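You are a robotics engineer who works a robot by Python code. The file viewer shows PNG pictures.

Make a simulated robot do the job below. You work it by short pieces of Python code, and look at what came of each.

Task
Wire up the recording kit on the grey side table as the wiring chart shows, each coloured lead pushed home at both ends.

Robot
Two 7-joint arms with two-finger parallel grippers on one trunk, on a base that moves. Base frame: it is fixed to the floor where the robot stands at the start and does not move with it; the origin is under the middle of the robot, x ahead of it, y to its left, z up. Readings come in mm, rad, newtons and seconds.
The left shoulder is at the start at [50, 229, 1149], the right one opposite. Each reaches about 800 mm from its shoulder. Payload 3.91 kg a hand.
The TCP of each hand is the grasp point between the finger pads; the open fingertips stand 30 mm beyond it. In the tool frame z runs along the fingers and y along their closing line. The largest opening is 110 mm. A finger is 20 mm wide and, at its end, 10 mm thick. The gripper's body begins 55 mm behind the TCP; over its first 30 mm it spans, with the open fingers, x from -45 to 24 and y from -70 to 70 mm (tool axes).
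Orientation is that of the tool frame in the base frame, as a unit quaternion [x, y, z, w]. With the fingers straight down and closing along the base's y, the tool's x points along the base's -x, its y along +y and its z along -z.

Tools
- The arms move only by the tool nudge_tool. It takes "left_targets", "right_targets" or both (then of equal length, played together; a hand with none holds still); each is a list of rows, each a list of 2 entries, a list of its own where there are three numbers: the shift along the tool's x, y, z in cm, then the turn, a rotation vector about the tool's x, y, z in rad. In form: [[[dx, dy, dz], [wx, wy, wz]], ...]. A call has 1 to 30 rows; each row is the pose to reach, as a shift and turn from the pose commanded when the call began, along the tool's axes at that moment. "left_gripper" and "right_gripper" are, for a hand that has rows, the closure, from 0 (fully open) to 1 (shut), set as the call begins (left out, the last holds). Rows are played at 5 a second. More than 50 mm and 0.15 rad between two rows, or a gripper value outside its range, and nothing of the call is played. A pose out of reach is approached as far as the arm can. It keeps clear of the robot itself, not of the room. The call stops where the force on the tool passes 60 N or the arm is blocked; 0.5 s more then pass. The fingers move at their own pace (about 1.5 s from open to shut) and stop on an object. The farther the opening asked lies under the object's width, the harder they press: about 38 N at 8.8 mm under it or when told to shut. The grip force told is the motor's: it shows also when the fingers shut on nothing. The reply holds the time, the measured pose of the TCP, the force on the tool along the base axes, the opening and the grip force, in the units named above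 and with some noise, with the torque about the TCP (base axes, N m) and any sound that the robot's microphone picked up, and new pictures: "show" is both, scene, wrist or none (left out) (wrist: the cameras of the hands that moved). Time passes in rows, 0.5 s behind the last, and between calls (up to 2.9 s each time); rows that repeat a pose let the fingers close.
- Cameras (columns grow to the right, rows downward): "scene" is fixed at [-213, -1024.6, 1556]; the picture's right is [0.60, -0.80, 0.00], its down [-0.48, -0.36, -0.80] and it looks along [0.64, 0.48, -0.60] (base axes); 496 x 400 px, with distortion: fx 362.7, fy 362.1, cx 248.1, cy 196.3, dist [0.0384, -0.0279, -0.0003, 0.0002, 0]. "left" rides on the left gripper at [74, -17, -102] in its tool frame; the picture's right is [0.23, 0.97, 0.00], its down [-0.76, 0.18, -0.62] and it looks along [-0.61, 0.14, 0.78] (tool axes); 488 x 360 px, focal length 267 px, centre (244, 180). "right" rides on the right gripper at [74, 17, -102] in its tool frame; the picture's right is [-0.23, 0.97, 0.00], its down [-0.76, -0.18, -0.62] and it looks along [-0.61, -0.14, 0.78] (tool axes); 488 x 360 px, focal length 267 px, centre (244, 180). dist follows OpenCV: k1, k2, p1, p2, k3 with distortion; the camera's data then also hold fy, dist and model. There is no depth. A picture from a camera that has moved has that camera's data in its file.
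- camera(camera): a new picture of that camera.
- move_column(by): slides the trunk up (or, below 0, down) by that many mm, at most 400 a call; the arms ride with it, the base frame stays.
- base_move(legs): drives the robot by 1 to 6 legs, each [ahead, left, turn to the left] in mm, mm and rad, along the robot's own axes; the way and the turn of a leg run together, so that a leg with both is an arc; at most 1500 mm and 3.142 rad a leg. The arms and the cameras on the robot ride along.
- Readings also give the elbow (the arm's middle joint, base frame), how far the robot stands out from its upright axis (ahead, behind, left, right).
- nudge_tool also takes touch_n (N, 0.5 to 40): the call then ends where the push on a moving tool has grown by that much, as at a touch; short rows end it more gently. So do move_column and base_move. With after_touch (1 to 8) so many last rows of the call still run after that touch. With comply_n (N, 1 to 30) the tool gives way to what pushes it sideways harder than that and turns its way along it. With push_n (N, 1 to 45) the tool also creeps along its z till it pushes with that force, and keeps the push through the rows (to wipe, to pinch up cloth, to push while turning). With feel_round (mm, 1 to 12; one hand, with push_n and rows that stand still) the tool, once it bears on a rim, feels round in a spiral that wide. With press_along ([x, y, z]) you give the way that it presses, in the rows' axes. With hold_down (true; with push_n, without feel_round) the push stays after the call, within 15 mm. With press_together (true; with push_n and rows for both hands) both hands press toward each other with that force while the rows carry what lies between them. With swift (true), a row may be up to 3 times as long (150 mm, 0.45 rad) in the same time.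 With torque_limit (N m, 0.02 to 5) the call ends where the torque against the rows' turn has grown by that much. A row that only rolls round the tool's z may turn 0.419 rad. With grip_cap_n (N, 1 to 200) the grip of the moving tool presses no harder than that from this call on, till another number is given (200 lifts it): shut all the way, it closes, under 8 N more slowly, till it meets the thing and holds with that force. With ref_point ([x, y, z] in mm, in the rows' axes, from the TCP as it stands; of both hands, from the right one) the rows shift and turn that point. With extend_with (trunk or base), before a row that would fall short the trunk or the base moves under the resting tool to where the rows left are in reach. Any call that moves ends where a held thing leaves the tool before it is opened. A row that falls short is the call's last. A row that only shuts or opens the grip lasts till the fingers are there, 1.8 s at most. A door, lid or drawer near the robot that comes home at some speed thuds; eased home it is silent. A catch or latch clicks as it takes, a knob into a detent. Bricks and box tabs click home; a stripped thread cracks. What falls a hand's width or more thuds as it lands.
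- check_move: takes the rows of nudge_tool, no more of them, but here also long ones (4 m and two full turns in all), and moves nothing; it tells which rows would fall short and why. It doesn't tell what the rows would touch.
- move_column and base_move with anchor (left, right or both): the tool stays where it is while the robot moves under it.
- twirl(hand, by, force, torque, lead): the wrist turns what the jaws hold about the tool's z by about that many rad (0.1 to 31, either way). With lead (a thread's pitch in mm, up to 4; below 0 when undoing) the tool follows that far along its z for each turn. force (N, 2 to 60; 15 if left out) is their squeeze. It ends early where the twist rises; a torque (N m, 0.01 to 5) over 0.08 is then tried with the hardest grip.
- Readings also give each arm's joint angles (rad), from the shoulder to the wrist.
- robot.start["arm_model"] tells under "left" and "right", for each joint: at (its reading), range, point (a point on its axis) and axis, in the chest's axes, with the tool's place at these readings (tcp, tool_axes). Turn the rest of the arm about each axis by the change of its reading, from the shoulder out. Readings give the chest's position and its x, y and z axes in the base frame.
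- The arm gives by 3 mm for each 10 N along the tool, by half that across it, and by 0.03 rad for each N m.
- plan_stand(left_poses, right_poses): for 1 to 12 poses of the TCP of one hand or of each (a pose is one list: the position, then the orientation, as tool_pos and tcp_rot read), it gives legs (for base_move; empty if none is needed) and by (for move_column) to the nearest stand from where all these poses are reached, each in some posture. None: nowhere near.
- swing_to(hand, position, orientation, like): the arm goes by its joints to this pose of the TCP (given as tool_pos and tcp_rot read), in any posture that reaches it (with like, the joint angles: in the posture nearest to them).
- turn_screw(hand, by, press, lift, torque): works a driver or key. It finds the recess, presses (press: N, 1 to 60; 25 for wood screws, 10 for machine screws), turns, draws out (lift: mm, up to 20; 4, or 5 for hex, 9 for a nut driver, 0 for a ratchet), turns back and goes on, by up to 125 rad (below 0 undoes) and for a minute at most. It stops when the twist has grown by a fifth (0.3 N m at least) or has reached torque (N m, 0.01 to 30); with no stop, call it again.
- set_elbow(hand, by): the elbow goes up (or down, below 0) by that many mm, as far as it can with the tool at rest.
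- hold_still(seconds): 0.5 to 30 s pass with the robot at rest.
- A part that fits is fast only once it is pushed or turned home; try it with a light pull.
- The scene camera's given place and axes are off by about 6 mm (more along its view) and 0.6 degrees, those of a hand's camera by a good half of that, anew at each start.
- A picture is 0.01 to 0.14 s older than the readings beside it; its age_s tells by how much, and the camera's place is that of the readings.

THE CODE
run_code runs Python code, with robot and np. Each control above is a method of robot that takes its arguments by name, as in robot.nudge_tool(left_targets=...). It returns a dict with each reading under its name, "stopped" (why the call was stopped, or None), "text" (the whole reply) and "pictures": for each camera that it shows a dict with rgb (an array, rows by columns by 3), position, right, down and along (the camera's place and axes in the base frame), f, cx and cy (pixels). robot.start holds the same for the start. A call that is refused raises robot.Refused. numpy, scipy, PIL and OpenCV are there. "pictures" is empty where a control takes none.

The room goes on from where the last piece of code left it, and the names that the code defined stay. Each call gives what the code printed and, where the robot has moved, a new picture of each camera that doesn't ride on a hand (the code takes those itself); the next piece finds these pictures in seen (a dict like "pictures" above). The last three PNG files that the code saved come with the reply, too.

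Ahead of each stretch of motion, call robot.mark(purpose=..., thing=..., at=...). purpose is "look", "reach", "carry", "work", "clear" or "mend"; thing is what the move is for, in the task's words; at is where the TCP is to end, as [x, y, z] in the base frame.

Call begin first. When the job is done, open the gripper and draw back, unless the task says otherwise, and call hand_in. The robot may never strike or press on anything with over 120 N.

Request:
begin()

```text
The code runs in /workdir/runs/start0.
t: 0.0
left_tool_pos: [352.1, -7.5, 1102.0]
left_tcp_rot: [0.0, 1.0, 0.0, 0.0]
left_force: [0.3, 0.0, -0.2]
left_ft_torque: [-0.02, -0.01, -0.02]
left_opening: 109.9
left_grip_force: 0.0
left_joint angles: [1.871, 0.257, -1.421, 1.803, -1.232, 1.717, -1.546]
left_elbow: [339.8, 286.6, 1239.8]
right_tool_pos: [56.0, -492.5, 1185.2]
right_tcp_rot: [0.0, 1.0, 0.0, 0.0]
right_force: [-0.1, 0.4, 0.4]
right_ft_torque: [-0.02, 0.02, -0.01]
right_opening: 109.8
right_grip_force: 0.1
right_joint angles: [2.346, 0.093, 1.005, 2.063, 0.693, 1.529, 0.771]
right_elbow: [261.2, -274.4, 1373.6]
trunk travel left (down, up): [-369.0, 134.0]
robot x, y, heading: [-0.8, -2.4, 0.001]
stands out: [410.0, 295.0, 342.0, 563.0]
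chest position: [0.0, 0.2, 1149.6]
chest axes: [[1.0, 0.0, 0.0], [0.0, 1.0, 0.0], [0.0, 0.0, 1.0]]
at 0 s; pictures: scene
```

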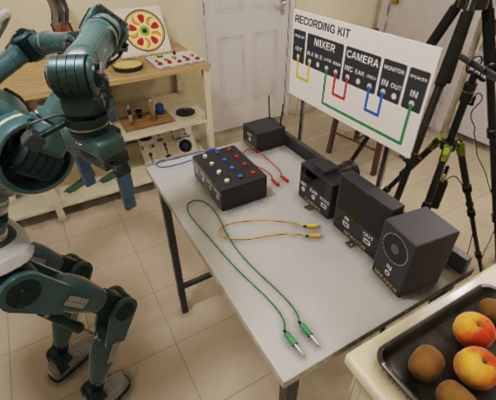

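```python
from PIL import Image
import cv2, json
print(robot.start.keys())
print({k:v for k,v in robot.start.items() if k not in('pictures','text')})
def save(rgb,name,scale=2,crop=None):
    im=Image.fromarray(np.asarray(rgb).astype(np.uint8))
    if crop: im=im.crop(crop)
    im=im.resize((int(im.width*scale),int(im.height*scale)),Image.LANCZOS)
    im.save(name)
P={}
for c in ['scene','left','right']:
    r=robot.camera(camera=c)
    P[c]=r['pictures'][c]
    print({k:v for k,v in P[c].items() if k!='rgb'})
save(P['scene']['rgb'],'s.png',3)
save(P['left']['rgb'],'l.png',2)
save(P['right']['rgb'],'r.png',2)
```

```text
dict_keys(['stopped', 'text', 't', 'left_tool_pos', 'left_tcp_rot', 'left_force', 'left_ft_torque', 'left_opening', 'left_grip_force', 'left_joint angles', 'left_elbow', 'right_tool_pos', 'right_tcp_rot', 'right_force', 'right_ft_torque', 'right_opening', 'right_grip_force', 'right_joint angles', 'right_elbow', 'trunk travel left (down, up)', 'robot x, y, heading', 'stands out', 'chest position', 'chest axes', 'pictures', 'arm_model'])
{'stopped': None, 't': 0.0, 'left_tool_pos': [352.1, -7.5, 1102.0], 'left_tcp_rot': [0.0, 1.0, 0.0, 0.0], 'left_force': [0.3, 0.0, -0.2], 'left_ft_torque': [-0.02, -0.01, -0.02], 'left_opening': 109.9, 'left_grip_force': 0.0, 'left_joint angles': [1.871, 0.257, -1.421, 1.803, -1.232, 1.717, -1.546], 'left_elbow': [339.8, 286.6, 1239.8], 'right_tool_pos': [56.0, -492.5, 1185.2], 'right_tcp_rot': [0.0, 1.0, 0.0, 0.0], 'right_force': [-0.1, 0.4, 0.4], 'right_ft_torque': [-0.02, 0.02, -0.01], 'right_opening': 109.8, 'right_grip_force': 0.1, 'right_joint angles': [2.346, 0.093, 1.005, 2.063, 0.693, 1.529, 0.771], 'right_elbow': [261.2, -274.4, 1373.6], 'trunk travel left (down, up)': [-369.0, 134.0], 'robot x, y, heading': [-0.8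, -2.4, 0.001], 'stands out': [410.0, 295.0, 342.0, 563.0], 'chest position': [0.0, 0.2, 1149.6], 'chest axes': [[1.0, 0.0, 0.0], [0.0, 1.0, 0.0], [0.0, 0.0, 1.0]], 'arm_model': {'left': {'at': [1.87082, 0.25587, -1.41983, 1.8024, -1.23255, 1.71723, -1.54706], 'range': [[-1.15192, 2.96706], [-0.40143, 2.56563], [-2.56563, 2.56563], [0.03491, 2.51327], [-2.86234, 2.86234], [-2.00713, 2.00713], [-3.00197, 3.00197]], 'point': [[50.0, 164.6, 0.0], [50.0, 229.0, 0.0], [136.0, 252.5, 26.6], [340.4, 288.3, 93.0], [357.1, 193.9, 113.6], [352.5, -7.8, 143.4], [352.5, -7.8, 88.4]], 'axis': [[0.0, -1.0, 0.0], [-0.2955, 0.0, 0.9553], [-0.9242, -0.2532, -0.2859], [0.3285, -0.1454, -0.9332], [0.0227, 0.989, -0.1461], [0.9997, -0.0229, -0.0001], [0.0001, 0.0003, 1.0]], 'slides': [False, False, False, False, False, False, False], 'tcp': [352.5, -7.9, -46.6], 'tool_axes': [[-1.0, -0.0007, 0.0001], [-0.0007, 1.0, -0.0003], [-0.0001, -0.0003, -1.0]]}, 'right': {'at': [2.34625, 0.09268, 1.00566, 2.06333, 0.69237, 1.52961, 0.77213], 'range': [[-1.15192, 2.96706], [-0.40143, 2.56563], [-2.56563, 2.56563], [0.03491, 2.51327], [-2.86234, 2.86234], [-2.00713, 2.00713], [-3.00197, 3.00197]], 'point': [[50.0, -164.6, 0.0], [50.0, -229.0, 0.0], [116.1, -237.6, 64.8], [261.8, -274.5, 222.6], [201.5, -351.0, 234.1], [55.5, -493.2, 225.8], [55.5, -493.3, 170.8]], 'axis': [[0.0, -1.0, 0.0], [0.7001, 0.0, -0.7141], [0.711, -0.0926, 0.6971], [0.5558, -0.5333, -0.6377], [-0.7158, -0.6971, -0.0409], [0.6977, -0.7164, 0.0001], [-0.0002, -0.0002, -1.0]], 'slides': [False, False, False, False, False, False, False], 'tcp': [55.5, -493.3, 35.8], 'tool_axes': [[-1.0, -0.0001, 0.0002], [-0.0001, 1.0, -0.0002], [-0.0002, -0.0002, -1.0]]}}}
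{'position': array([ -213. , -1024.6,  1556. ]), 'right': array([ 0.5989, -0.8008,  0.    ]), 'down': array([-0.4807, -0.3595, -0.7998]), 'along': array([ 0.6405,  0.479 , -0.6002]), 'f': 362.7, 'cx': 248.1, 'cy': 196.3, 'fy': 362.1, 'dist': array([ 0.0384, -0.0279, -0.0003,  0.0002,  0.    ]), 'model': 'radial', 'age_s': 0.032}
{'position': array([ 278.8,  -24.7, 1203.6]), 'right': array([-2.283e-01,  9.736e-01, -6.000e-04]), 'down': array([0.7611, 0.1789, 0.6235]), 'along': array([ 0.6071,  0.1418, -0.7819]), 'f': 266.9, 'cx': 244.0, 'cy': 180.0, 'age_s': 0.023}
{'position': array([ -18.3, -476.5, 1286.9]), 'right': array([ 2.269e-01,  9.740e-01, -2.000e-04]), 'down': array([ 0.7619, -0.1774,  0.6229]), 'along': array([ 0.6066, -0.1415, -0.7823]), 'f': 266.9, 'cx': 244.0, 'cy': 180.0, 'age_s': 0.027}
at 0 s; pictures: s.png, l.png, r.png
```

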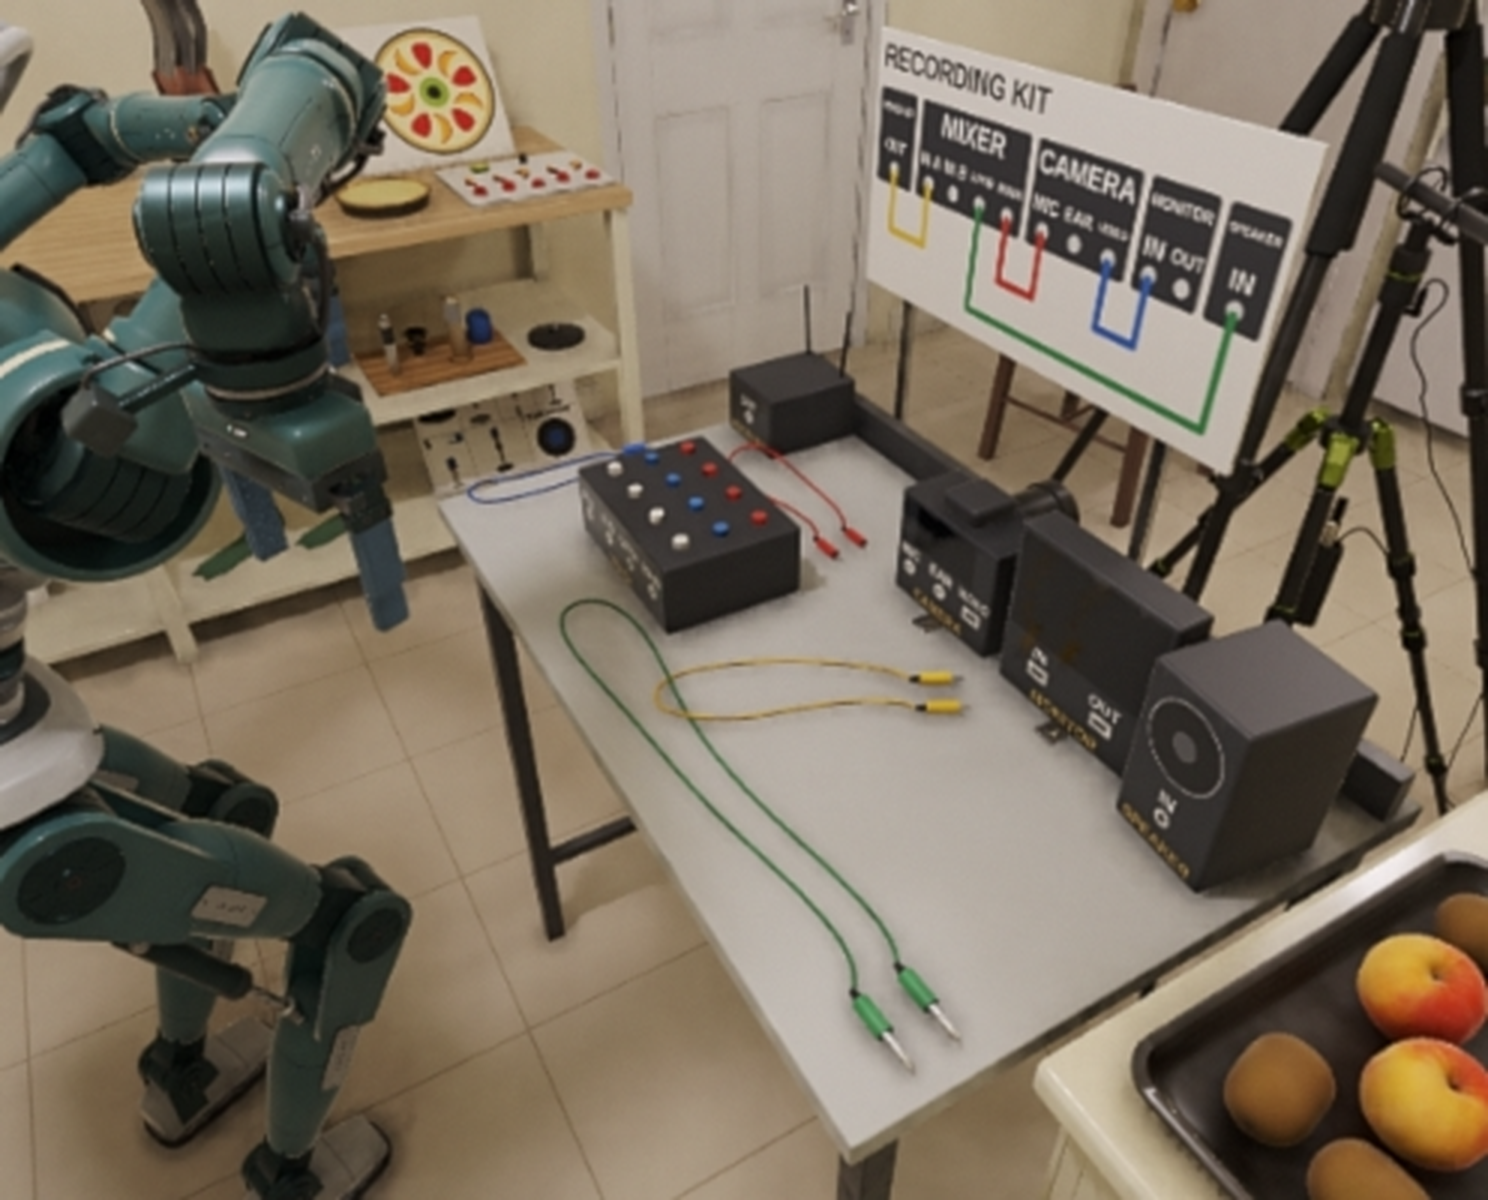

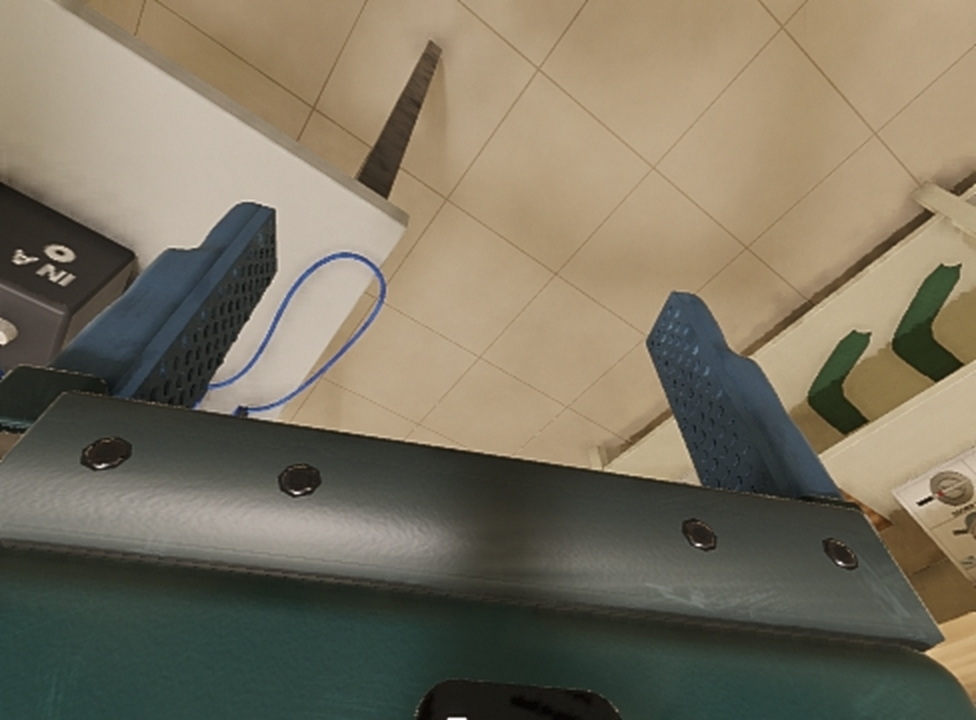

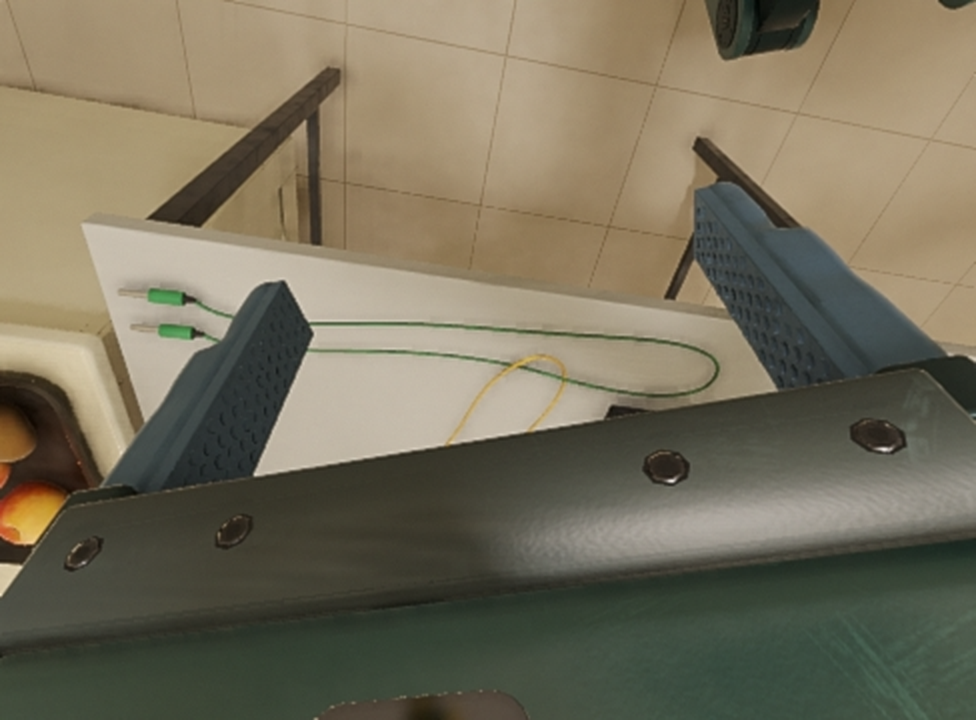

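```python
def avg(cam,n=8):
    ims=[]
    for i in range(n):
        r=robot.camera(camera=cam); p=r['pictures'][cam]; ims.append(np.asarray(p['rgb']).astype(float))
    p=dict(p); p['rgb']=np.clip(np.mean(ims,0)+0.5,0,255)
    return p
S0=avg('scene',12)
print(r['t'] if 't' in r else r.keys())
save(S0['rgb'],'a.png',7,(280,0,450,170))
save(S0['rgb'],'b.png',7,(140,85,310,225))
save(S0['rgb'],'c.png',7,(285,140,475,310))
```

```text
dict_keys(['stopped', 'text', 'taken', 'pictures'])
at 0 s; pictures: a.png, b.png, c.png
```

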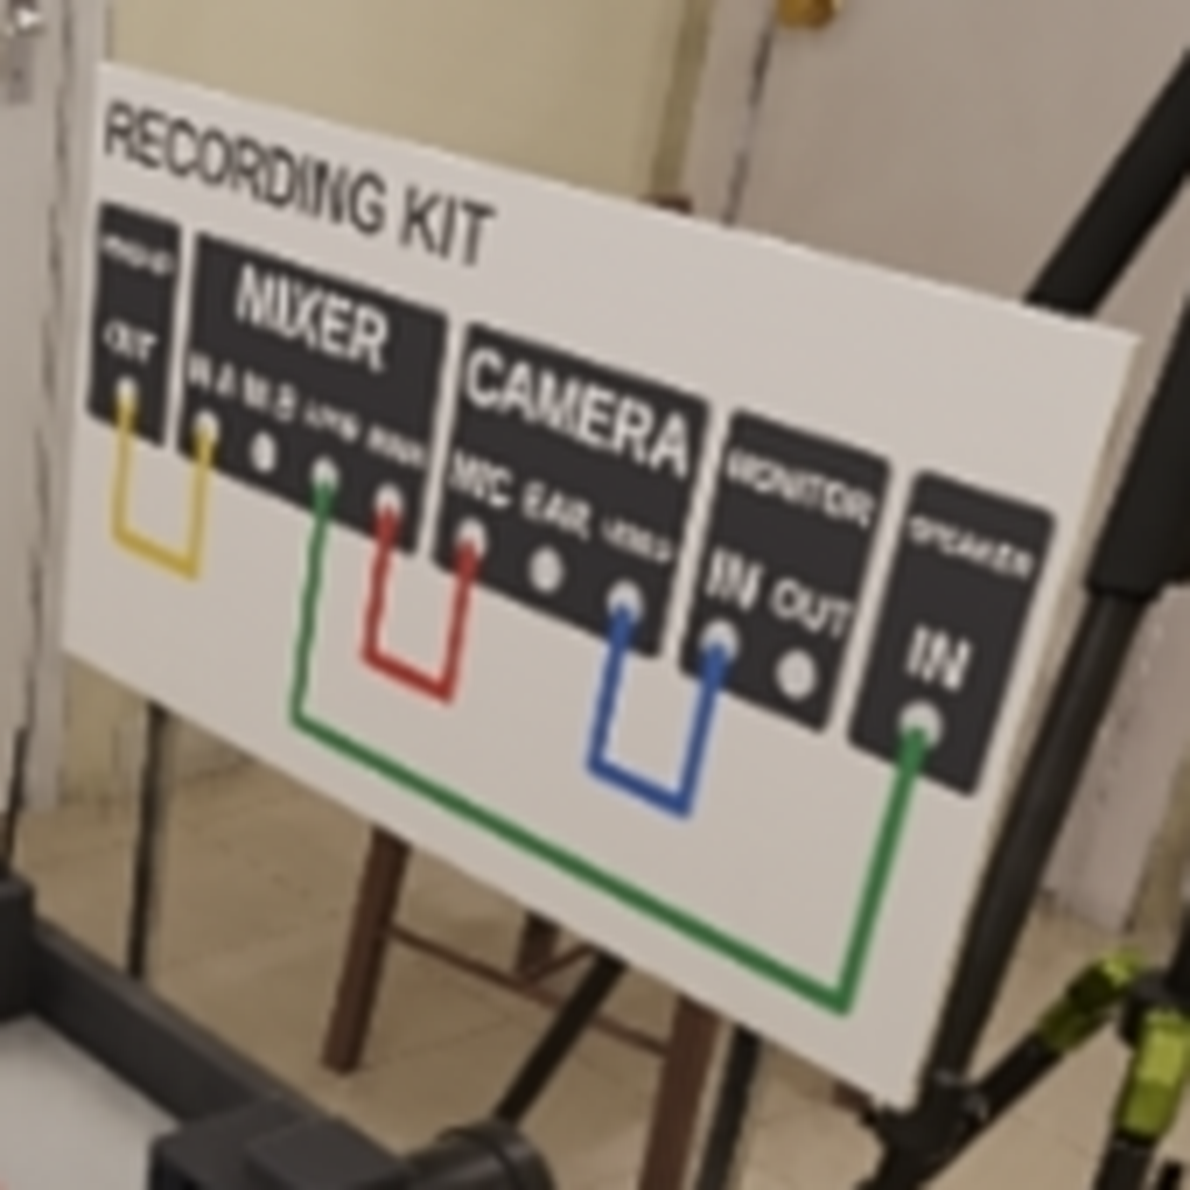

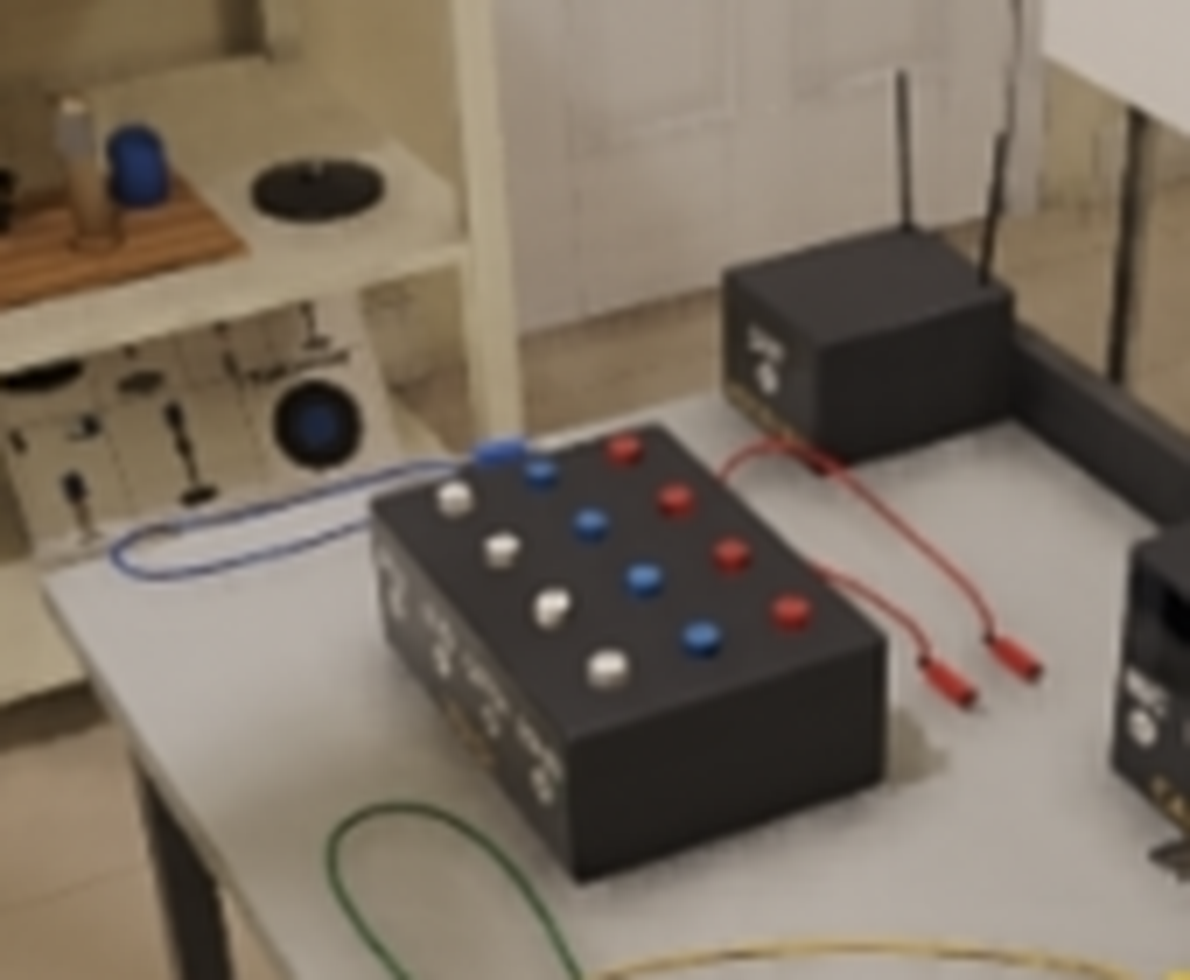

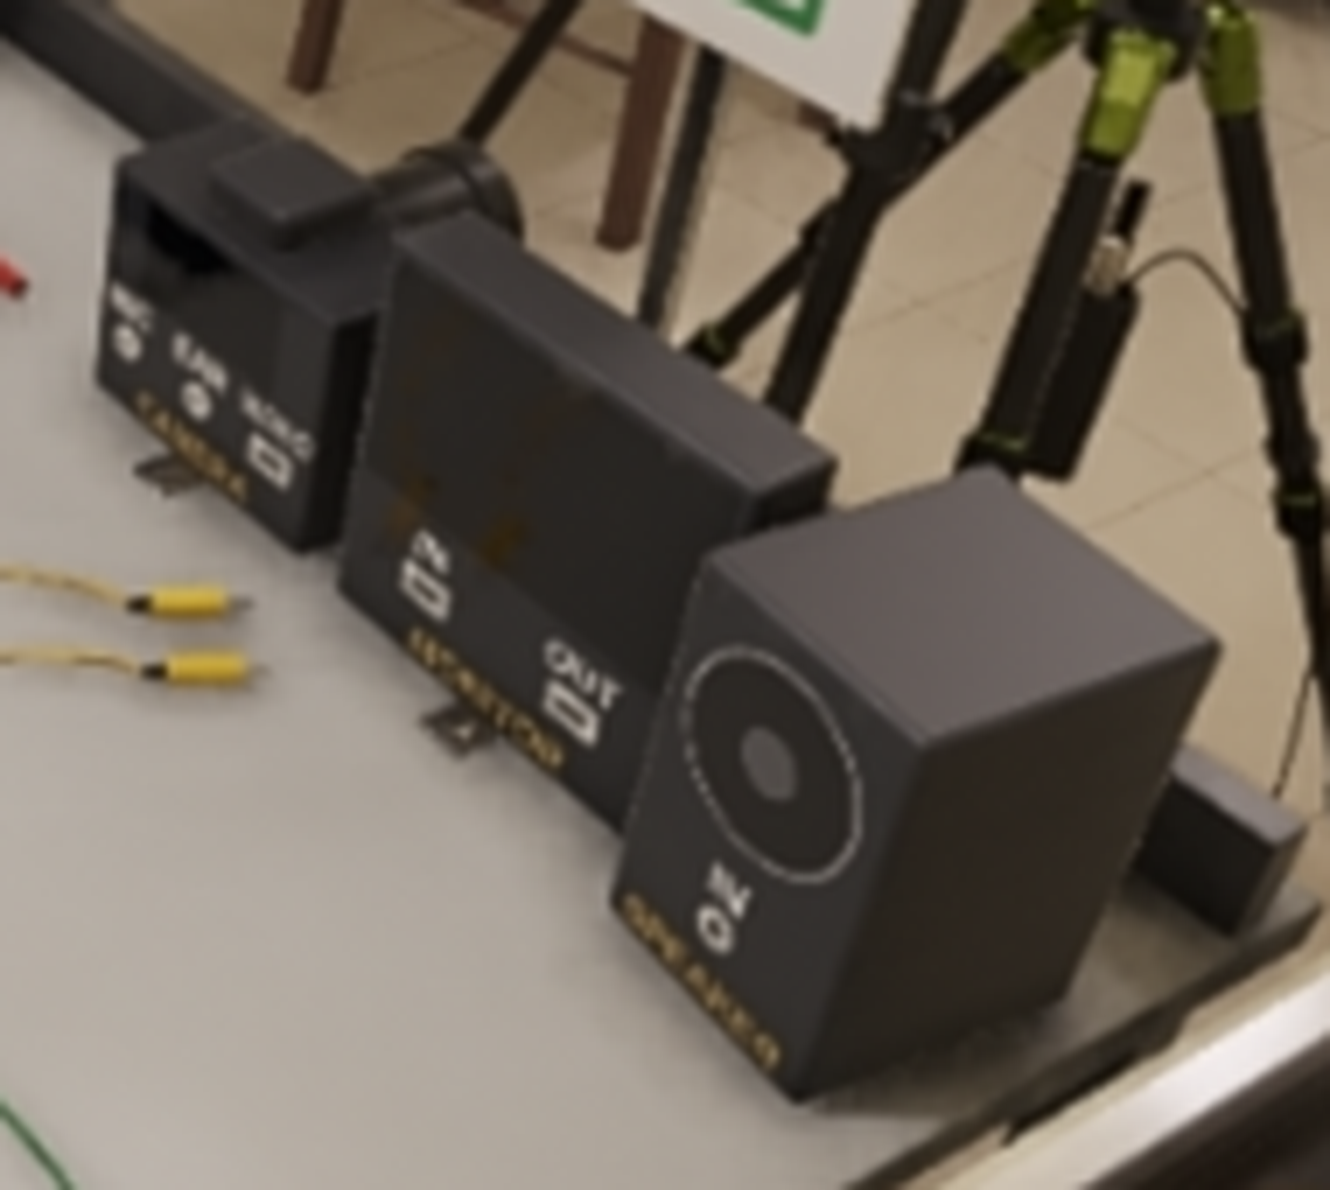

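```python
from scipy.spatial.transform import Rotation as Rot
np.set_printoptions(precision=3,suppress=True,linewidth=160)
def camR(p):
    M=np.array([p['right'],p['down'],p['along']]).T
    U,s,Vt=np.linalg.svd(M); return U@Vt
def camK(p): return np.array([[p['f'],0,p['cx']],[0,p.get('fy',p['f']),p['cy']],[0,0,1.]])
def ray(p,u,v):
    if 'dist' in p:
        x,y=cv2.undistortPoints(np.array([[[u,v]]],float),camK(p),np.array(p['dist']))[0,0]
    else:
        x=(u-p['cx'])/p['f']; y=(v-p['cy'])/p['f']
    d=camR(p)@np.array([x,y,1]); return np.array(p['position'],float),d/np.linalg.norm(d)
def proj(p,X):
    X=np.atleast_2d(np.array(X,float)); Xc=(X-p['position'])@camR(p)
    uv,_=cv2.projectPoints(Xc,np.zeros(3),np.zeros(3),camK(p),np.array(p.get('dist',np.zeros(5)),float))
    return uv[:,0].squeeze()
def onplane(p,u,v,val,ax=2):
    o,d=ray(p,u,v); return o+d*(val-o[ax])/d[ax]
def tri(obs):
    A=np.zeros((3,3));b=np.zeros(3);rs=[]
    for p,u,v in obs:
        o,d=ray(p,u,v); M=np.eye(3)-np.outer(d,d); A+=M;b+=M@o;rs.append((o,M))
    X=np.linalg.solve(A,b); return X,[round(float(np.linalg.norm(M@(X-o))),2) for o,M in rs]
L0=avg('left',8); R0=avg('right',8)
print('FR corner',tri([(S0,283,382),(R0,41.2,111.2)]))
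print('FL corner',tri([(S0,146.2,167.5),(L0,203.2,112.3)]))
print('green1',tri([(S0,290.3,338),(R0,83,148)]))
print('green2',tri([(S0,305.7,329),(R0,87.5,165.3)]))
print('mixer FL bottom',tri([(S0,194.6,177),(L0,67.5,127)]))
def grid(p,name,crop,scale=8,step=10,rot=False,pts=None):
    from PIL import ImageDraw
    im=Image.fromarray(np.asarray(p['rgb']).astype(np.uint8)).crop(crop)
    im=im.resize((int(im.width*scale),int(im.height*scale)),Image.BICUBIC)
    d=ImageDraw.Draw(im)
    for u in range((crop[0]//step+1)*step,crop[2],step):
        x=(u-crop[0]+.5)*scale; d.line([(x,0),(x,8)],fill=(255,0,255)); d.text((x+2,8),str(u),fill=(255,0,255))
        for v in range((crop[1]//step+1)*step,crop[3],step):
            y=(v-crop[1]+.5)*scale; d.point([(x,y),(x+1,y),(x,y+1),(x-1,y),(x,y-1)],fill=(255,0,255))
    for v in range((crop[1]//step+1)*step,crop[3],step):
        y=(v-crop[1]+.5)*scale; d.line([(0,y),(8,y)],fill=(255,0,255)); d.text((10,y-5),str(v),fill=(255,0,255))
    if pts is not None:
        for u,v in np.atleast_2d(pts):
            x=(u-crop[0]+.5)*scale;y=(v-crop[1]+.5)*scale
            d.line([(x-4,y),(x+4,y)],fill=(0,255,255)); d.line([(x,y-4),(x,y+4)],fill=(0,255,255))
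    im.save(name)
```

```text
FR corner (array([  98.994, -869.48 ,  847.175]), [6.33, 6.33])
FL corner (array([461.396, -47.361, 837.577]), [7.31, 7.31])
green1 (array([ 179.721, -835.661,  856.437]), [7.32, 7.32])
green2 (array([ 217.73 , -851.187,  856.037]), [7.35, 7.35])
mixer FL bottom (array([ 521.939, -239.074,  844.221]), [1.85, 1.85])
at 0 s; pictures: none, as the robot has not moved
```

```python
ZT=843
a=onplane(S0,283,382,ZT); b=onplane(S0,146.2,167.5,ZT); print(a,b,np.linalg.norm(a-b))
ey=(b-a)/np.linalg.norm(b-a); ex=np.cross(ey,[0,0,1]); print(ex,np.degrees(np.arctan2(ex[1],ex[0])))
O=(a+b)/2; O[2]=0; RT=np.array([ex,ey,[0,0,1]]).T
def toT(X): return (np.array(X,float)-O)@RT
def frT(X): return np.array(X,float)@RT.T+O
cb=lambda x,y:(140+x/7-.5,85+y/7-.5); cc=lambda x,y:(285+x/7-.5,140+y/7-.5)
for n,uv,h in [('table BR',cc(1325,905),0),('mixer FR bot',cb(582,885),0),('mixer BR bot',cb(884,780),0),('mixer FL bot',cb(385,645),0),
 ('recv FL',cb(725,405),0),('recv FR',cb(822,475),0),('recv BR',cb(1012,418),0),
 ('cam FL',cc(98,382),0),('cam FR',cc(300,553),0),('mon FL',cc(338,590),0),('spk FL',cc(610,905),0),('spk FR',cc(797,1103),0),('spk BR',cc(1065,998),0),
 ('red1',cb(950,685),6),('red2',cb(1016,660),6),('blue1',cb(500,453),6),('y1',cc(188,603),6),('y2',cc(207,668),6),('g1',(290.3,338),7),('g2',(305.7,329),7),('blue loop',cb(115,555),2),('red loop',cb(770,440),2),('green loop',cb(380,805),2),('yloop',(219,231),2)]:
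    print(n,toT(onplane(S0,*uv,ZT+h)))
print('robot',toT([0,0,0]))
# top view
xs=np.arange(650,-150,-0.8); ys=np.arange(600,-600,-0.8)
G=np.stack(np.meshgrid(xs,ys,indexing='ij'),-1); G=np.concatenate([G,np.full(G.shape[:2]+(1,),ZT+3)],-1)
uv=proj(S0,frT(G.reshape(-1,3))).reshape(G.shape[:2]+(2,)).astype(np.float32)
Image.fromarray(cv2.remap(S0['rgb'].astype(np.uint8),uv[...,0],uv[...,1],cv2.INTER_CUBIC)).save('top.png')
```

```text
[ 107.712 -869.084  843.   ] [465.476 -52.605 843.   ] 891.4223148480188
[ 0.916 -0.401  0.   ] -23.661977356917937
table BR [ 587.23  -445.258  843.   ]
mixer FR bot [130.951  82.665 843.   ]
mixer BR bot [288.623  82.816 843.   ]
mixer FL bot [129.749 303.506 843.   ]
recv FL [400.474 439.374 843.   ]
recv FR [408.303 341.674 843.   ]
recv BR [537.124 343.754 843.   ]
cam FL [387.879  38.311 843.   ]
cam FR [ 390.316 -105.891  843.   ]
mon FL [ 388.677 -132.756  843.   ]
spk FL [ 360.245 -318.168  843.   ]
spk FR [ 350.611 -413.961  843.   ]
spk BR [ 467.968 -427.927  843.   ]
red1 [353.203 126.2   849.   ]
red2 [393.508 128.379 849.   ]
blue1 [258.356 442.748 849.   ]
y1 [ 323.618 -113.328  849.   ]
y2 [ 305.903 -148.902  849.   ]
g1 [  62.835 -379.605  850.   ]
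g2 [ 104.222 -378.45   850.   ]
blue loop [ 38.196 450.    845.   ]
red loop [400.966 387.322 845.   ]
green loop [ 74.952 178.722 845.   ]
yloop [ 79.908   3.039 845.   ]
robot [-447.455  307.079    0.   ]
at 0 s; pictures: top.png
```

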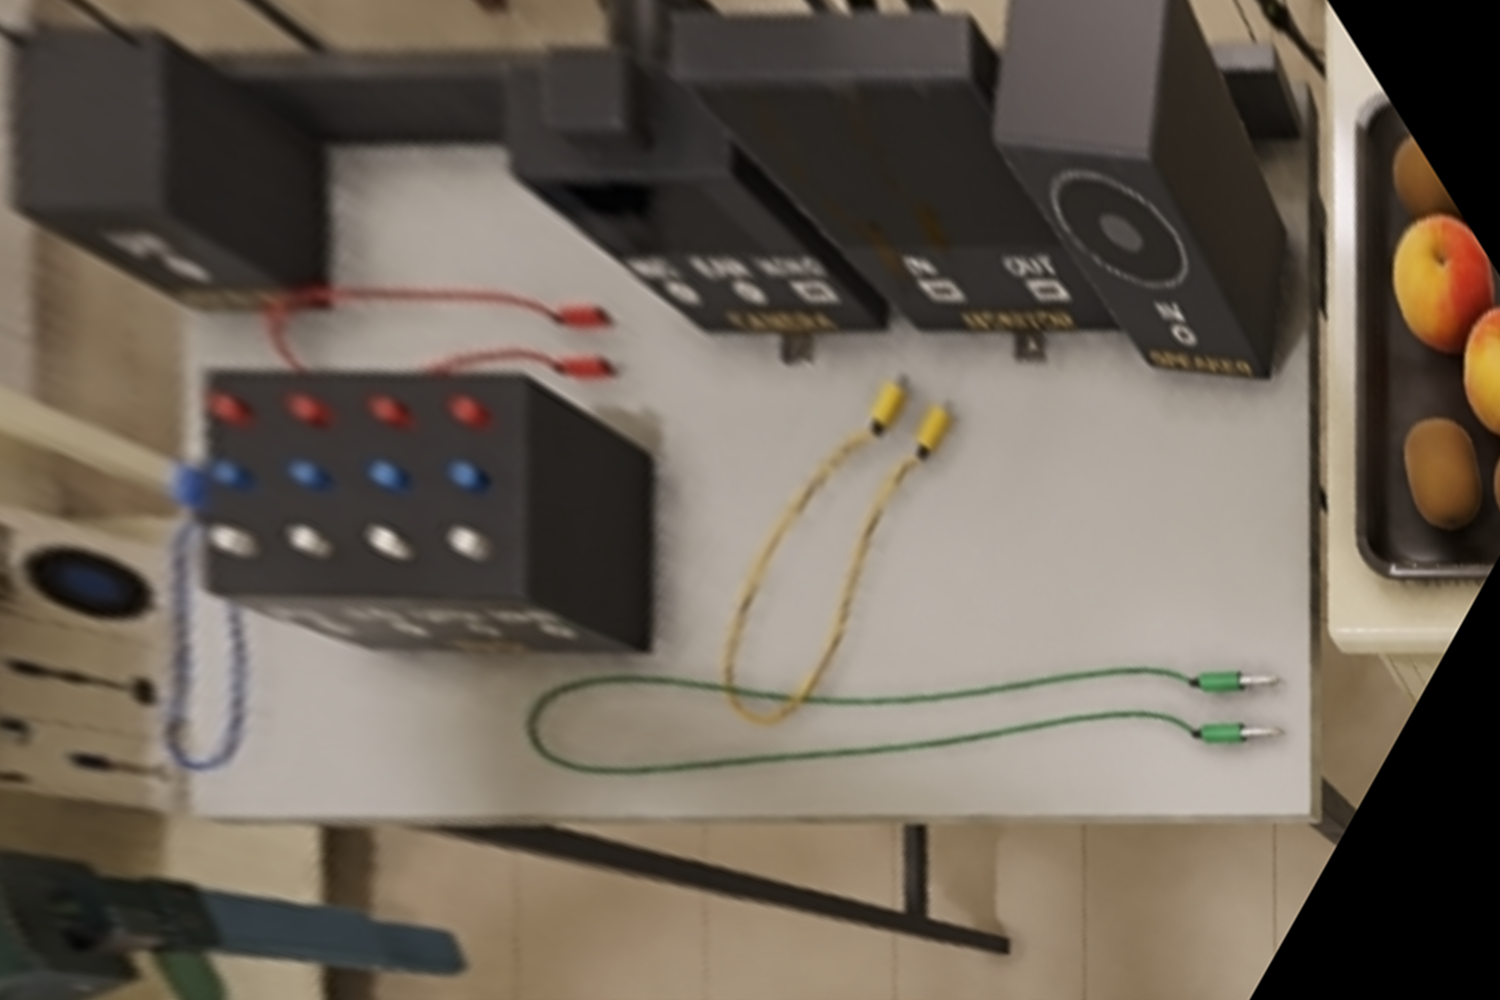

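```python
def onTx(p,u,v,x):
    o,d=ray(p,u,v); o=toT(o); d=d@RT; return o+d*(x-o[0])/d[0]
for n,uv,x in [('recv OUT',cb(768,379),404),('recv top FR',cb(820,348),408),('MIC',cc(127,345),389),('EAR',cc(198,400),389),('VIDEO',cc(271,461),389),('cam top',cc(333,325),389),('mon IN',cc(426,591),389),('mon OUT',cc(572,714),389),('mon top',cc(395,238),389),('spk',cc(716,929),355),('spk top',cc(925,748),351),('mix4',cb(543,785),130),('mix3',cb(492,722),130),('mix2',cb(443,660),130),('mix1',cb(398,603),130),('mix top',cb(572,740),130),('chart bottom R',(410,158),620),('chart bottom L',(288.5,92),620)]:
    print(n,onTx(S0,*uv,x))
print('knee',tri([(S0,131,303),(R0,381,22)]))
AM=robot.start['arm_model']
def fk(h,q,all=False):
    m=AM[h]; R=np.eye(3); t=np.zeros(3); pts=[]
    for i in range(7):
        p=np.array(m['point'][i]); a=np.array(m['axis'][i]); a=a/np.linalg.norm(a)
        pts.append(R@p+t)
        Ri=Rot.from_rotvec(a*(q[i]-m['at'][i])).as_matrix()
        t=R@(p-Ri@p)+t; R=R@Ri
    P_=R@np.array(m['tcp'])+t; Rr=R@np.array(m['tool_axes']).T
    return (P_,Rr,pts) if all else (P_,Rr)
from scipy.optimize import least_squares
def ik(h,P_,Rr,q0=None):
    m=AM[h]; lo,hi=np.array(m['range']).T; q0=np.array(m['at'] if q0 is None else q0)
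    def f(q):
        p,R=fk(h,q); return np.r_[(p-P_)/100,Rot.from_matrix(R@Rr.T).as_rotvec()*2,0.01*(q-q0)]
    s=least_squares(f,np.clip(q0,lo+.06,hi-.06),bounds=(lo+.05,hi-.05),max_nfev=60)
    return s.x,np.linalg.norm(s.fun[:6])*100
RD=np.diag([-1.,1,-1])
def RtoolT(psi,tilt,roll=0):
    # tool orientation in the table frame: plug heading psi, fingers tilted forward by tilt, roll about the plug axis (deg)
    return Rot.from_euler('z',psi,degrees=True).as_matrix()@Rot.from_euler('x',roll,degrees=True).as_matrix()@Rot.from_euler('y',-tilt,degrees=True).as_matrix()@RD
print(RtoolT(0,30))
poses={'y1':(324,-113,850,-28),'y2':(306,-149,850,-28),'r1':(353,126,850,-90),'r2':(393,128,850,-90),'b1':(258,443,850,0),'b2':(258,403,850,0),'g1':(63,-380,850,-90),'g2':(104,-378,850,-90),
'recv':(385,390,878,0),'MIC':(370,15,878,0),'VID':(370,-80,878,0),'MON':(370,-180,878,0),'SPK':(335,-365,878,-6),'INA':(80,275,878,0),'M3':(60,165,878,0),'M4':(80,110,878,0)}
for bx,by in [(-280,130),(-280,250),(-280,-100)]:
    print('base',bx,by)
    for h in ['left','right']:
        out=[]
        for n,(x,y,z,ps) in poses.items():
            R=RtoolT(ps,30); p=np.array([x,y,z])-R[:,2]*25-np.array([bx,by,1200])
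            q,e=ik(h,p,R); out.append(f"{n}:{'ok' if e<2 else int(e)}({q[3]:.1f})")
        print(h,' '.join(out))
```

```text
recv OUT [404.    395.075 879.37 ]
recv top FR [408.    345.525 919.792]
MIC [389.     21.754 874.453]
EAR [389.    -30.563 877.003]
VIDEO [389.    -81.283 877.283]
cam top [ 389.    -103.77   962.838]
mon IN [ 389.    -178.903  877.551]
mon OUT [ 389.    -260.127  877.483]
mon top [ 389.    -128.111 1018.712]
spk [ 355.    -363.608  878.035]
spk top [ 351.    -410.89  1008.334]
mix4 [130.    116.597 876.783]
mix3 [130.    170.477 877.811]
mix2 [130.    225.442 879.82 ]
mix1 [130.    279.023 881.828]
mix top [130.     82.731 922.899]
chart bottom R [ 620.    -158.403 1014.09 ]
chart bottom L [ 620.     452.365 1007.985]
knee (array([220.883, -99.218, 337.501]), [15.56, 15.56])
[[-0.866  0.     0.5  ]
 [ 0.     1.     0.   ]
 [-0.5    0.    -0.866]]
base -280 130
left y1:47(0.7) y2:64(0.7) r1:101(1.3) r2:117(1.2) b1:ok(1.7) b2:ok(1.8) g1:175(1.2) g2:180(1.1) recv:ok(1.2) MIC:11(0.5) VID:67(0.6) MON:134(0.7) SPK:256(0.9) INA:ok(2.4) M3:ok(2.3) M4:ok(2.1)
right y1:48(1.2) y2:35(1.4) r1:175(0.1) r2:172(0.1) b1:283(0.1) b2:255(0.1) g1:ok(1.9) g2:7(1.8) recv:221(0.1) MIC:60(0.7) VID:23(1.2) MON:ok(1.3) SPK:ok(1.1) INA:290(0.1) M3:276(2.4) M4:232(2.3)
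base -280 250
left y1:133(0.8) y2:154(0.8) r1:105(1.1) r2:123(1.0) b1:ok(1.8) b2:ok(1.8) g1:283(1.2) g2:286(1.1) recv:ok(1.2) MIC:83(0.7) VID:148(0.7) MON:222(0.8) SPK:356(0.9) INA:ok(2.2) M3:ok(1.9) M4:ok(1.7)
right y1:ok(1.4) y2:ok(1.4) r1:204(1.0) r2:92(0.1) b1:205(0.1) b2:185(0.1) g1:ok(1.6) g2:11(1.6) recv:133(0.1) MIC:10(1.2) VID:ok(1.2) MON:ok(1.0) SPK:ok(0.4) INA:269(2.3) M3:178(2.5) M4:137(2.4)
base -280 -100
left y1:ok(1.2) y2:ok(1.2) r1:70(0.1) r2:76(0.1) b1:13(1.3) b2:ok(1.4) g1:9(1.3) g2:24(1.2) recv:23(0.9) MIC:ok(1.2) VID:ok(1.0) MON:ok(0.6) SPK:82(0.7) INA:ok(2.3) M3:9(2.5) M4:ok(2.5)
right y1:156(0.6) y2:151(0.7) r1:342(0.1) r2:339(0.1) b1:468(0.1) b2:433(0.1) g1:116(2.1) g2:117(2.0) recv:414(0.1) MIC:123(0.1) VID:92(0.2) MON:68(0.6) SPK:15(1.4) INA:394(0.1) M3:478(2.5) M4:311(0.1)
at 0 s; pictures: none, as the robot has not moved
```

```python
import time
print(fk('right',robot.start['right_joint angles'],True))
ql=np.array(AM['left']['at'])
for s in [(1,1,-1,1,-1,1,-1),(1,1,1,1,1,1,1),(1,1,-1,1,-1,1,1)]:
    print(s,fk('right',ql*np.array(s)))
rng=np.random.default_rng(0)
def ikm(h,p,R,n=6):
    lo,hi=np.array(AM[h]['range']).T; res=[]
    sg=np.array([1,1,-1,1,-1,1,-1]) if h=='right' else np.ones(7)
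    for q0 in [ql*sg,np.array([1.0,.6,-.8,1.5,-1,1,-.5])*sg,np.array([.6,.3,-.3,1.5,0,-1,0])*sg]+[rng.uniform(lo,hi) for i in range(n)]:
        q,e=ik(h,p,R,q0); res.append((e,q))
    return res
t0=time.time()
R=RtoolT(0,30); p=np.array(poses['MON'][:3])-R[:,2]*25-np.array([-280,-100,1200])
for e,q in ikm('right',p,R): print(round(e,1),q,fk('right',q,True)[2][3])
print(time.time()-t0)
```

```text
(array([  55.343, -493.539,   35.94 ]), array([[-1.   , -0.001, -0.001],
       [-0.001,  1.   , -0.002],
       [ 0.001, -0.002, -1.   ]]), [array([  50. , -164.6,    0. ]), array([  50., -229.,    0.]), array([ 116.114, -237.63 ,   64.782]), array([ 261.838, -274.591,  222.545]), array([ 201.507, -351.057,  234.107]), array([  55.435, -493.191,  225.94 ]), array([  55.408, -493.363,  170.94 ])])
(1, 1, -1, 1, -1, 1, -1) (array([ 207.98 , -570.322,  -91.218]), array([[-0.883,  0.467,  0.036],
       [ 0.467,  0.872,  0.145],
       [ 0.036,  0.144, -0.989]]))
(1, 1, 1, 1, 1, 1, 1) (array([352.428,   7.922, -46.591]), array([[-1.   ,  0.001,  0.   ],
       [ 0.001,  1.   ,  0.   ],
       [-0.   ,  0.   , -1.   ]]))
(1, 1, -1, 1, -1, 1, 1) (array([ 207.907, -570.342,  -91.224]), array([[ 0.86 , -0.509,  0.036],
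       [-0.508, -0.849,  0.145],
       [-0.043, -0.143, -0.989]]))
68.6 [ 1.566 -0.351  2.516  0.563  0.899  0.788  2.952] [ 344.975 -133.269  -17.498]
46.7 [ 0.717 -0.351  0.147  1.177  2.812  1.355  2.952] [ 256.709 -125.073 -207.247]
0.0 [ 0.722 -0.193 -0.226  1.16  -0.141 -1.401  0.286] [ 265.19  -165.245 -214.73 ]
0.0 [ 1.774  0.042 -2.516  1.16   1.611 -0.577  1.261] [ 357.046 -230.367   46.921]
62.4 [ 1.452 -0.351  2.516  0.26  -2.659 -0.932  0.278] [ 341.077 -133.269  -50.894]
62.4 [ 1.453 -0.351  2.516  0.26  -2.659 -0.932  0.278] [ 341.079 -133.269  -50.885]
153.8 [-1.102  2.516  0.695  1.806  1.154 -0.44   1.417] [ 287.707 -400.219  103.245]
88.9 [ 0.724 -0.064 -0.109  1.121 -2.812  1.296  2.952] [ 269.591 -206.947 -218.573]
153.8 [-1.102  2.516  0.695  1.805 -1.985  0.44  -1.727] [ 287.707 -400.22   103.244]
0.320512056350708
at 0 s; pictures: none, as the robot has not moved
```

```python
QN=np.array([0.9,0.4,-0.8,1.6,0.5,-1.2,0.6])
for bx,by,bz in [(-260,130,1200),(-260,260,1200),(-260,-100,1200),(-320,130,1200),(-260,200,1150)]:
    print('base',bx,by,bz)
    for h in ['left','right']:
        out=[]
        for n,(x,y,z,ps) in poses.items():
            R=RtoolT(ps,30); p=np.array([x,y,z])-R[:,2]*25-np.array([bx,by,bz])
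            q,e=ik(h,p,R,QN); out.append(f"{n}:{'ok' if e<2 else int(e)}({q[3]:.1f})")
        print(h,' '.join(out))
grid(S0,'a.png',(0,150,220,400),5,20)
```

```text
base -260 130 1200
left y1:38(0.7) y2:57(0.8) r1:ok(0.5) r2:19(0.1) b1:ok(1.8) b2:ok(1.9) g1:172(1.2) g2:175(1.1) recv:ok(1.3) MIC:ok(0.5) VID:58(0.7) MON:126(0.8) SPK:249(0.9) INA:ok(2.5) M3:ok(2.3) M4:ok(2.1)
right y1:ok(1.5) y2:ok(1.6) r1:47(0.3) r2:71(0.3) b1:98(1.0) b2:68(1.0) g1:ok(2.0) g2:ok(1.9) recv:97(0.7) MIC:ok(1.3) VID:ok(1.4) MON:ok(1.4) SPK:ok(1.2) INA:ok(1.7) M3:ok(2.1) M4:ok(2.2)
base -260 260 1200
left y1:133(0.8) y2:156(0.9) r1:21(0.1) r2:48(0.1) b1:ok(1.9) b2:ok(1.8) g1:289(1.2) g2:292(1.1) recv:ok(1.3) MIC:81(0.7) VID:147(0.8) MON:223(0.8) SPK:359(1.0) INA:ok(2.2) M3:ok(1.9) M4:ok(1.7)
right y1:ok(1.5) y2:ok(1.5) r1:6(0.1) r2:33(0.1) b1:5(0.9) b2:ok(1.1) g1:ok(1.7) g2:ok(1.5) recv:16(0.5) MIC:ok(1.4) VID:ok(1.3) MON:ok(1.1) SPK:ok(0.5) INA:ok(2.1) M3:ok(2.4) M4:ok(2.5)
base -260 -100 1200
left y1:ok(1.3) y2:ok(1.3) r1:ok(0.6) r2:16(0.1) b1:ok(1.3) b2:ok(1.5) g1:ok(1.3) g2:ok(1.1) recv:ok(0.9) MIC:ok(1.3) VID:ok(1.1) MON:ok(0.8) SPK:74(0.8) INA:ok(2.4) M3:24(2.5) M4:11(2.5)
right y1:ok(1.1) y2:ok(1.3) r1:168(0.7) r2:186(0.6) b1:280(1.0) b2:247(1.0) g1:ok(2.2) g2:ok(2.0) recv:267(0.8) MIC:ok(0.5) VID:ok(1.0) MON:ok(1.3) SPK:ok(1.6) INA:132(1.4) M3:54(1.5) M4:13(1.5)
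base -320 130 1200
left y1:67(0.6) y2:82(0.7) r1:33(0.1) r2:62(0.1) b1:ok(1.6) b2:ok(1.6) g1:179(1.1) g2:185(1.0) recv:ok(0.9) MIC:34(0.4) VID:87(0.5) MON:151(0.7) SPK:269(0.8) INA:ok(2.3) M3:ok(2.2) M4:ok(2.0)
right y1:ok(1.2) y2:ok(1.3) r1:83(0.2) r2:109(0.2) b1:113(0.9) b2:85(0.8) g1:ok(1.8) g2:ok(1.7) recv:126(0.6) MIC:ok(0.9) VID:ok(1.0) MON:ok(1.0) SPK:ok(0.8) INA:ok(1.5) M3:ok(2.0) M4:ok(2.1)
base -260 200 1150
left y1:81(0.8) y2:102(0.9) r1:ok(0.4) r2:24(0.1) b1:ok(1.9) b2:ok(1.9) g1:232(1.2) g2:233(1.2) recv:ok(1.4) MIC:36(0.7) VID:99(0.8) MON:171(0.8) SPK:302(1.0) INA:ok(2.4) M3:ok(2.2) M4:ok(1.9)
right y1:ok(1.6) y2:ok(1.7) r1:14(0.2) r2:41(0.1) b1:43(1.0) b2:14(1.0) g1:ok(1.9) g2:ok(1.8) recv:46(0.6) MIC:ok(1.5) VID:ok(1.5) MON:ok(1.3) SPK:ok(1.0) INA:ok(2.0) M3:ok(2.4) M4:ok(2.4)
at 0 s; pictures: a.png
```

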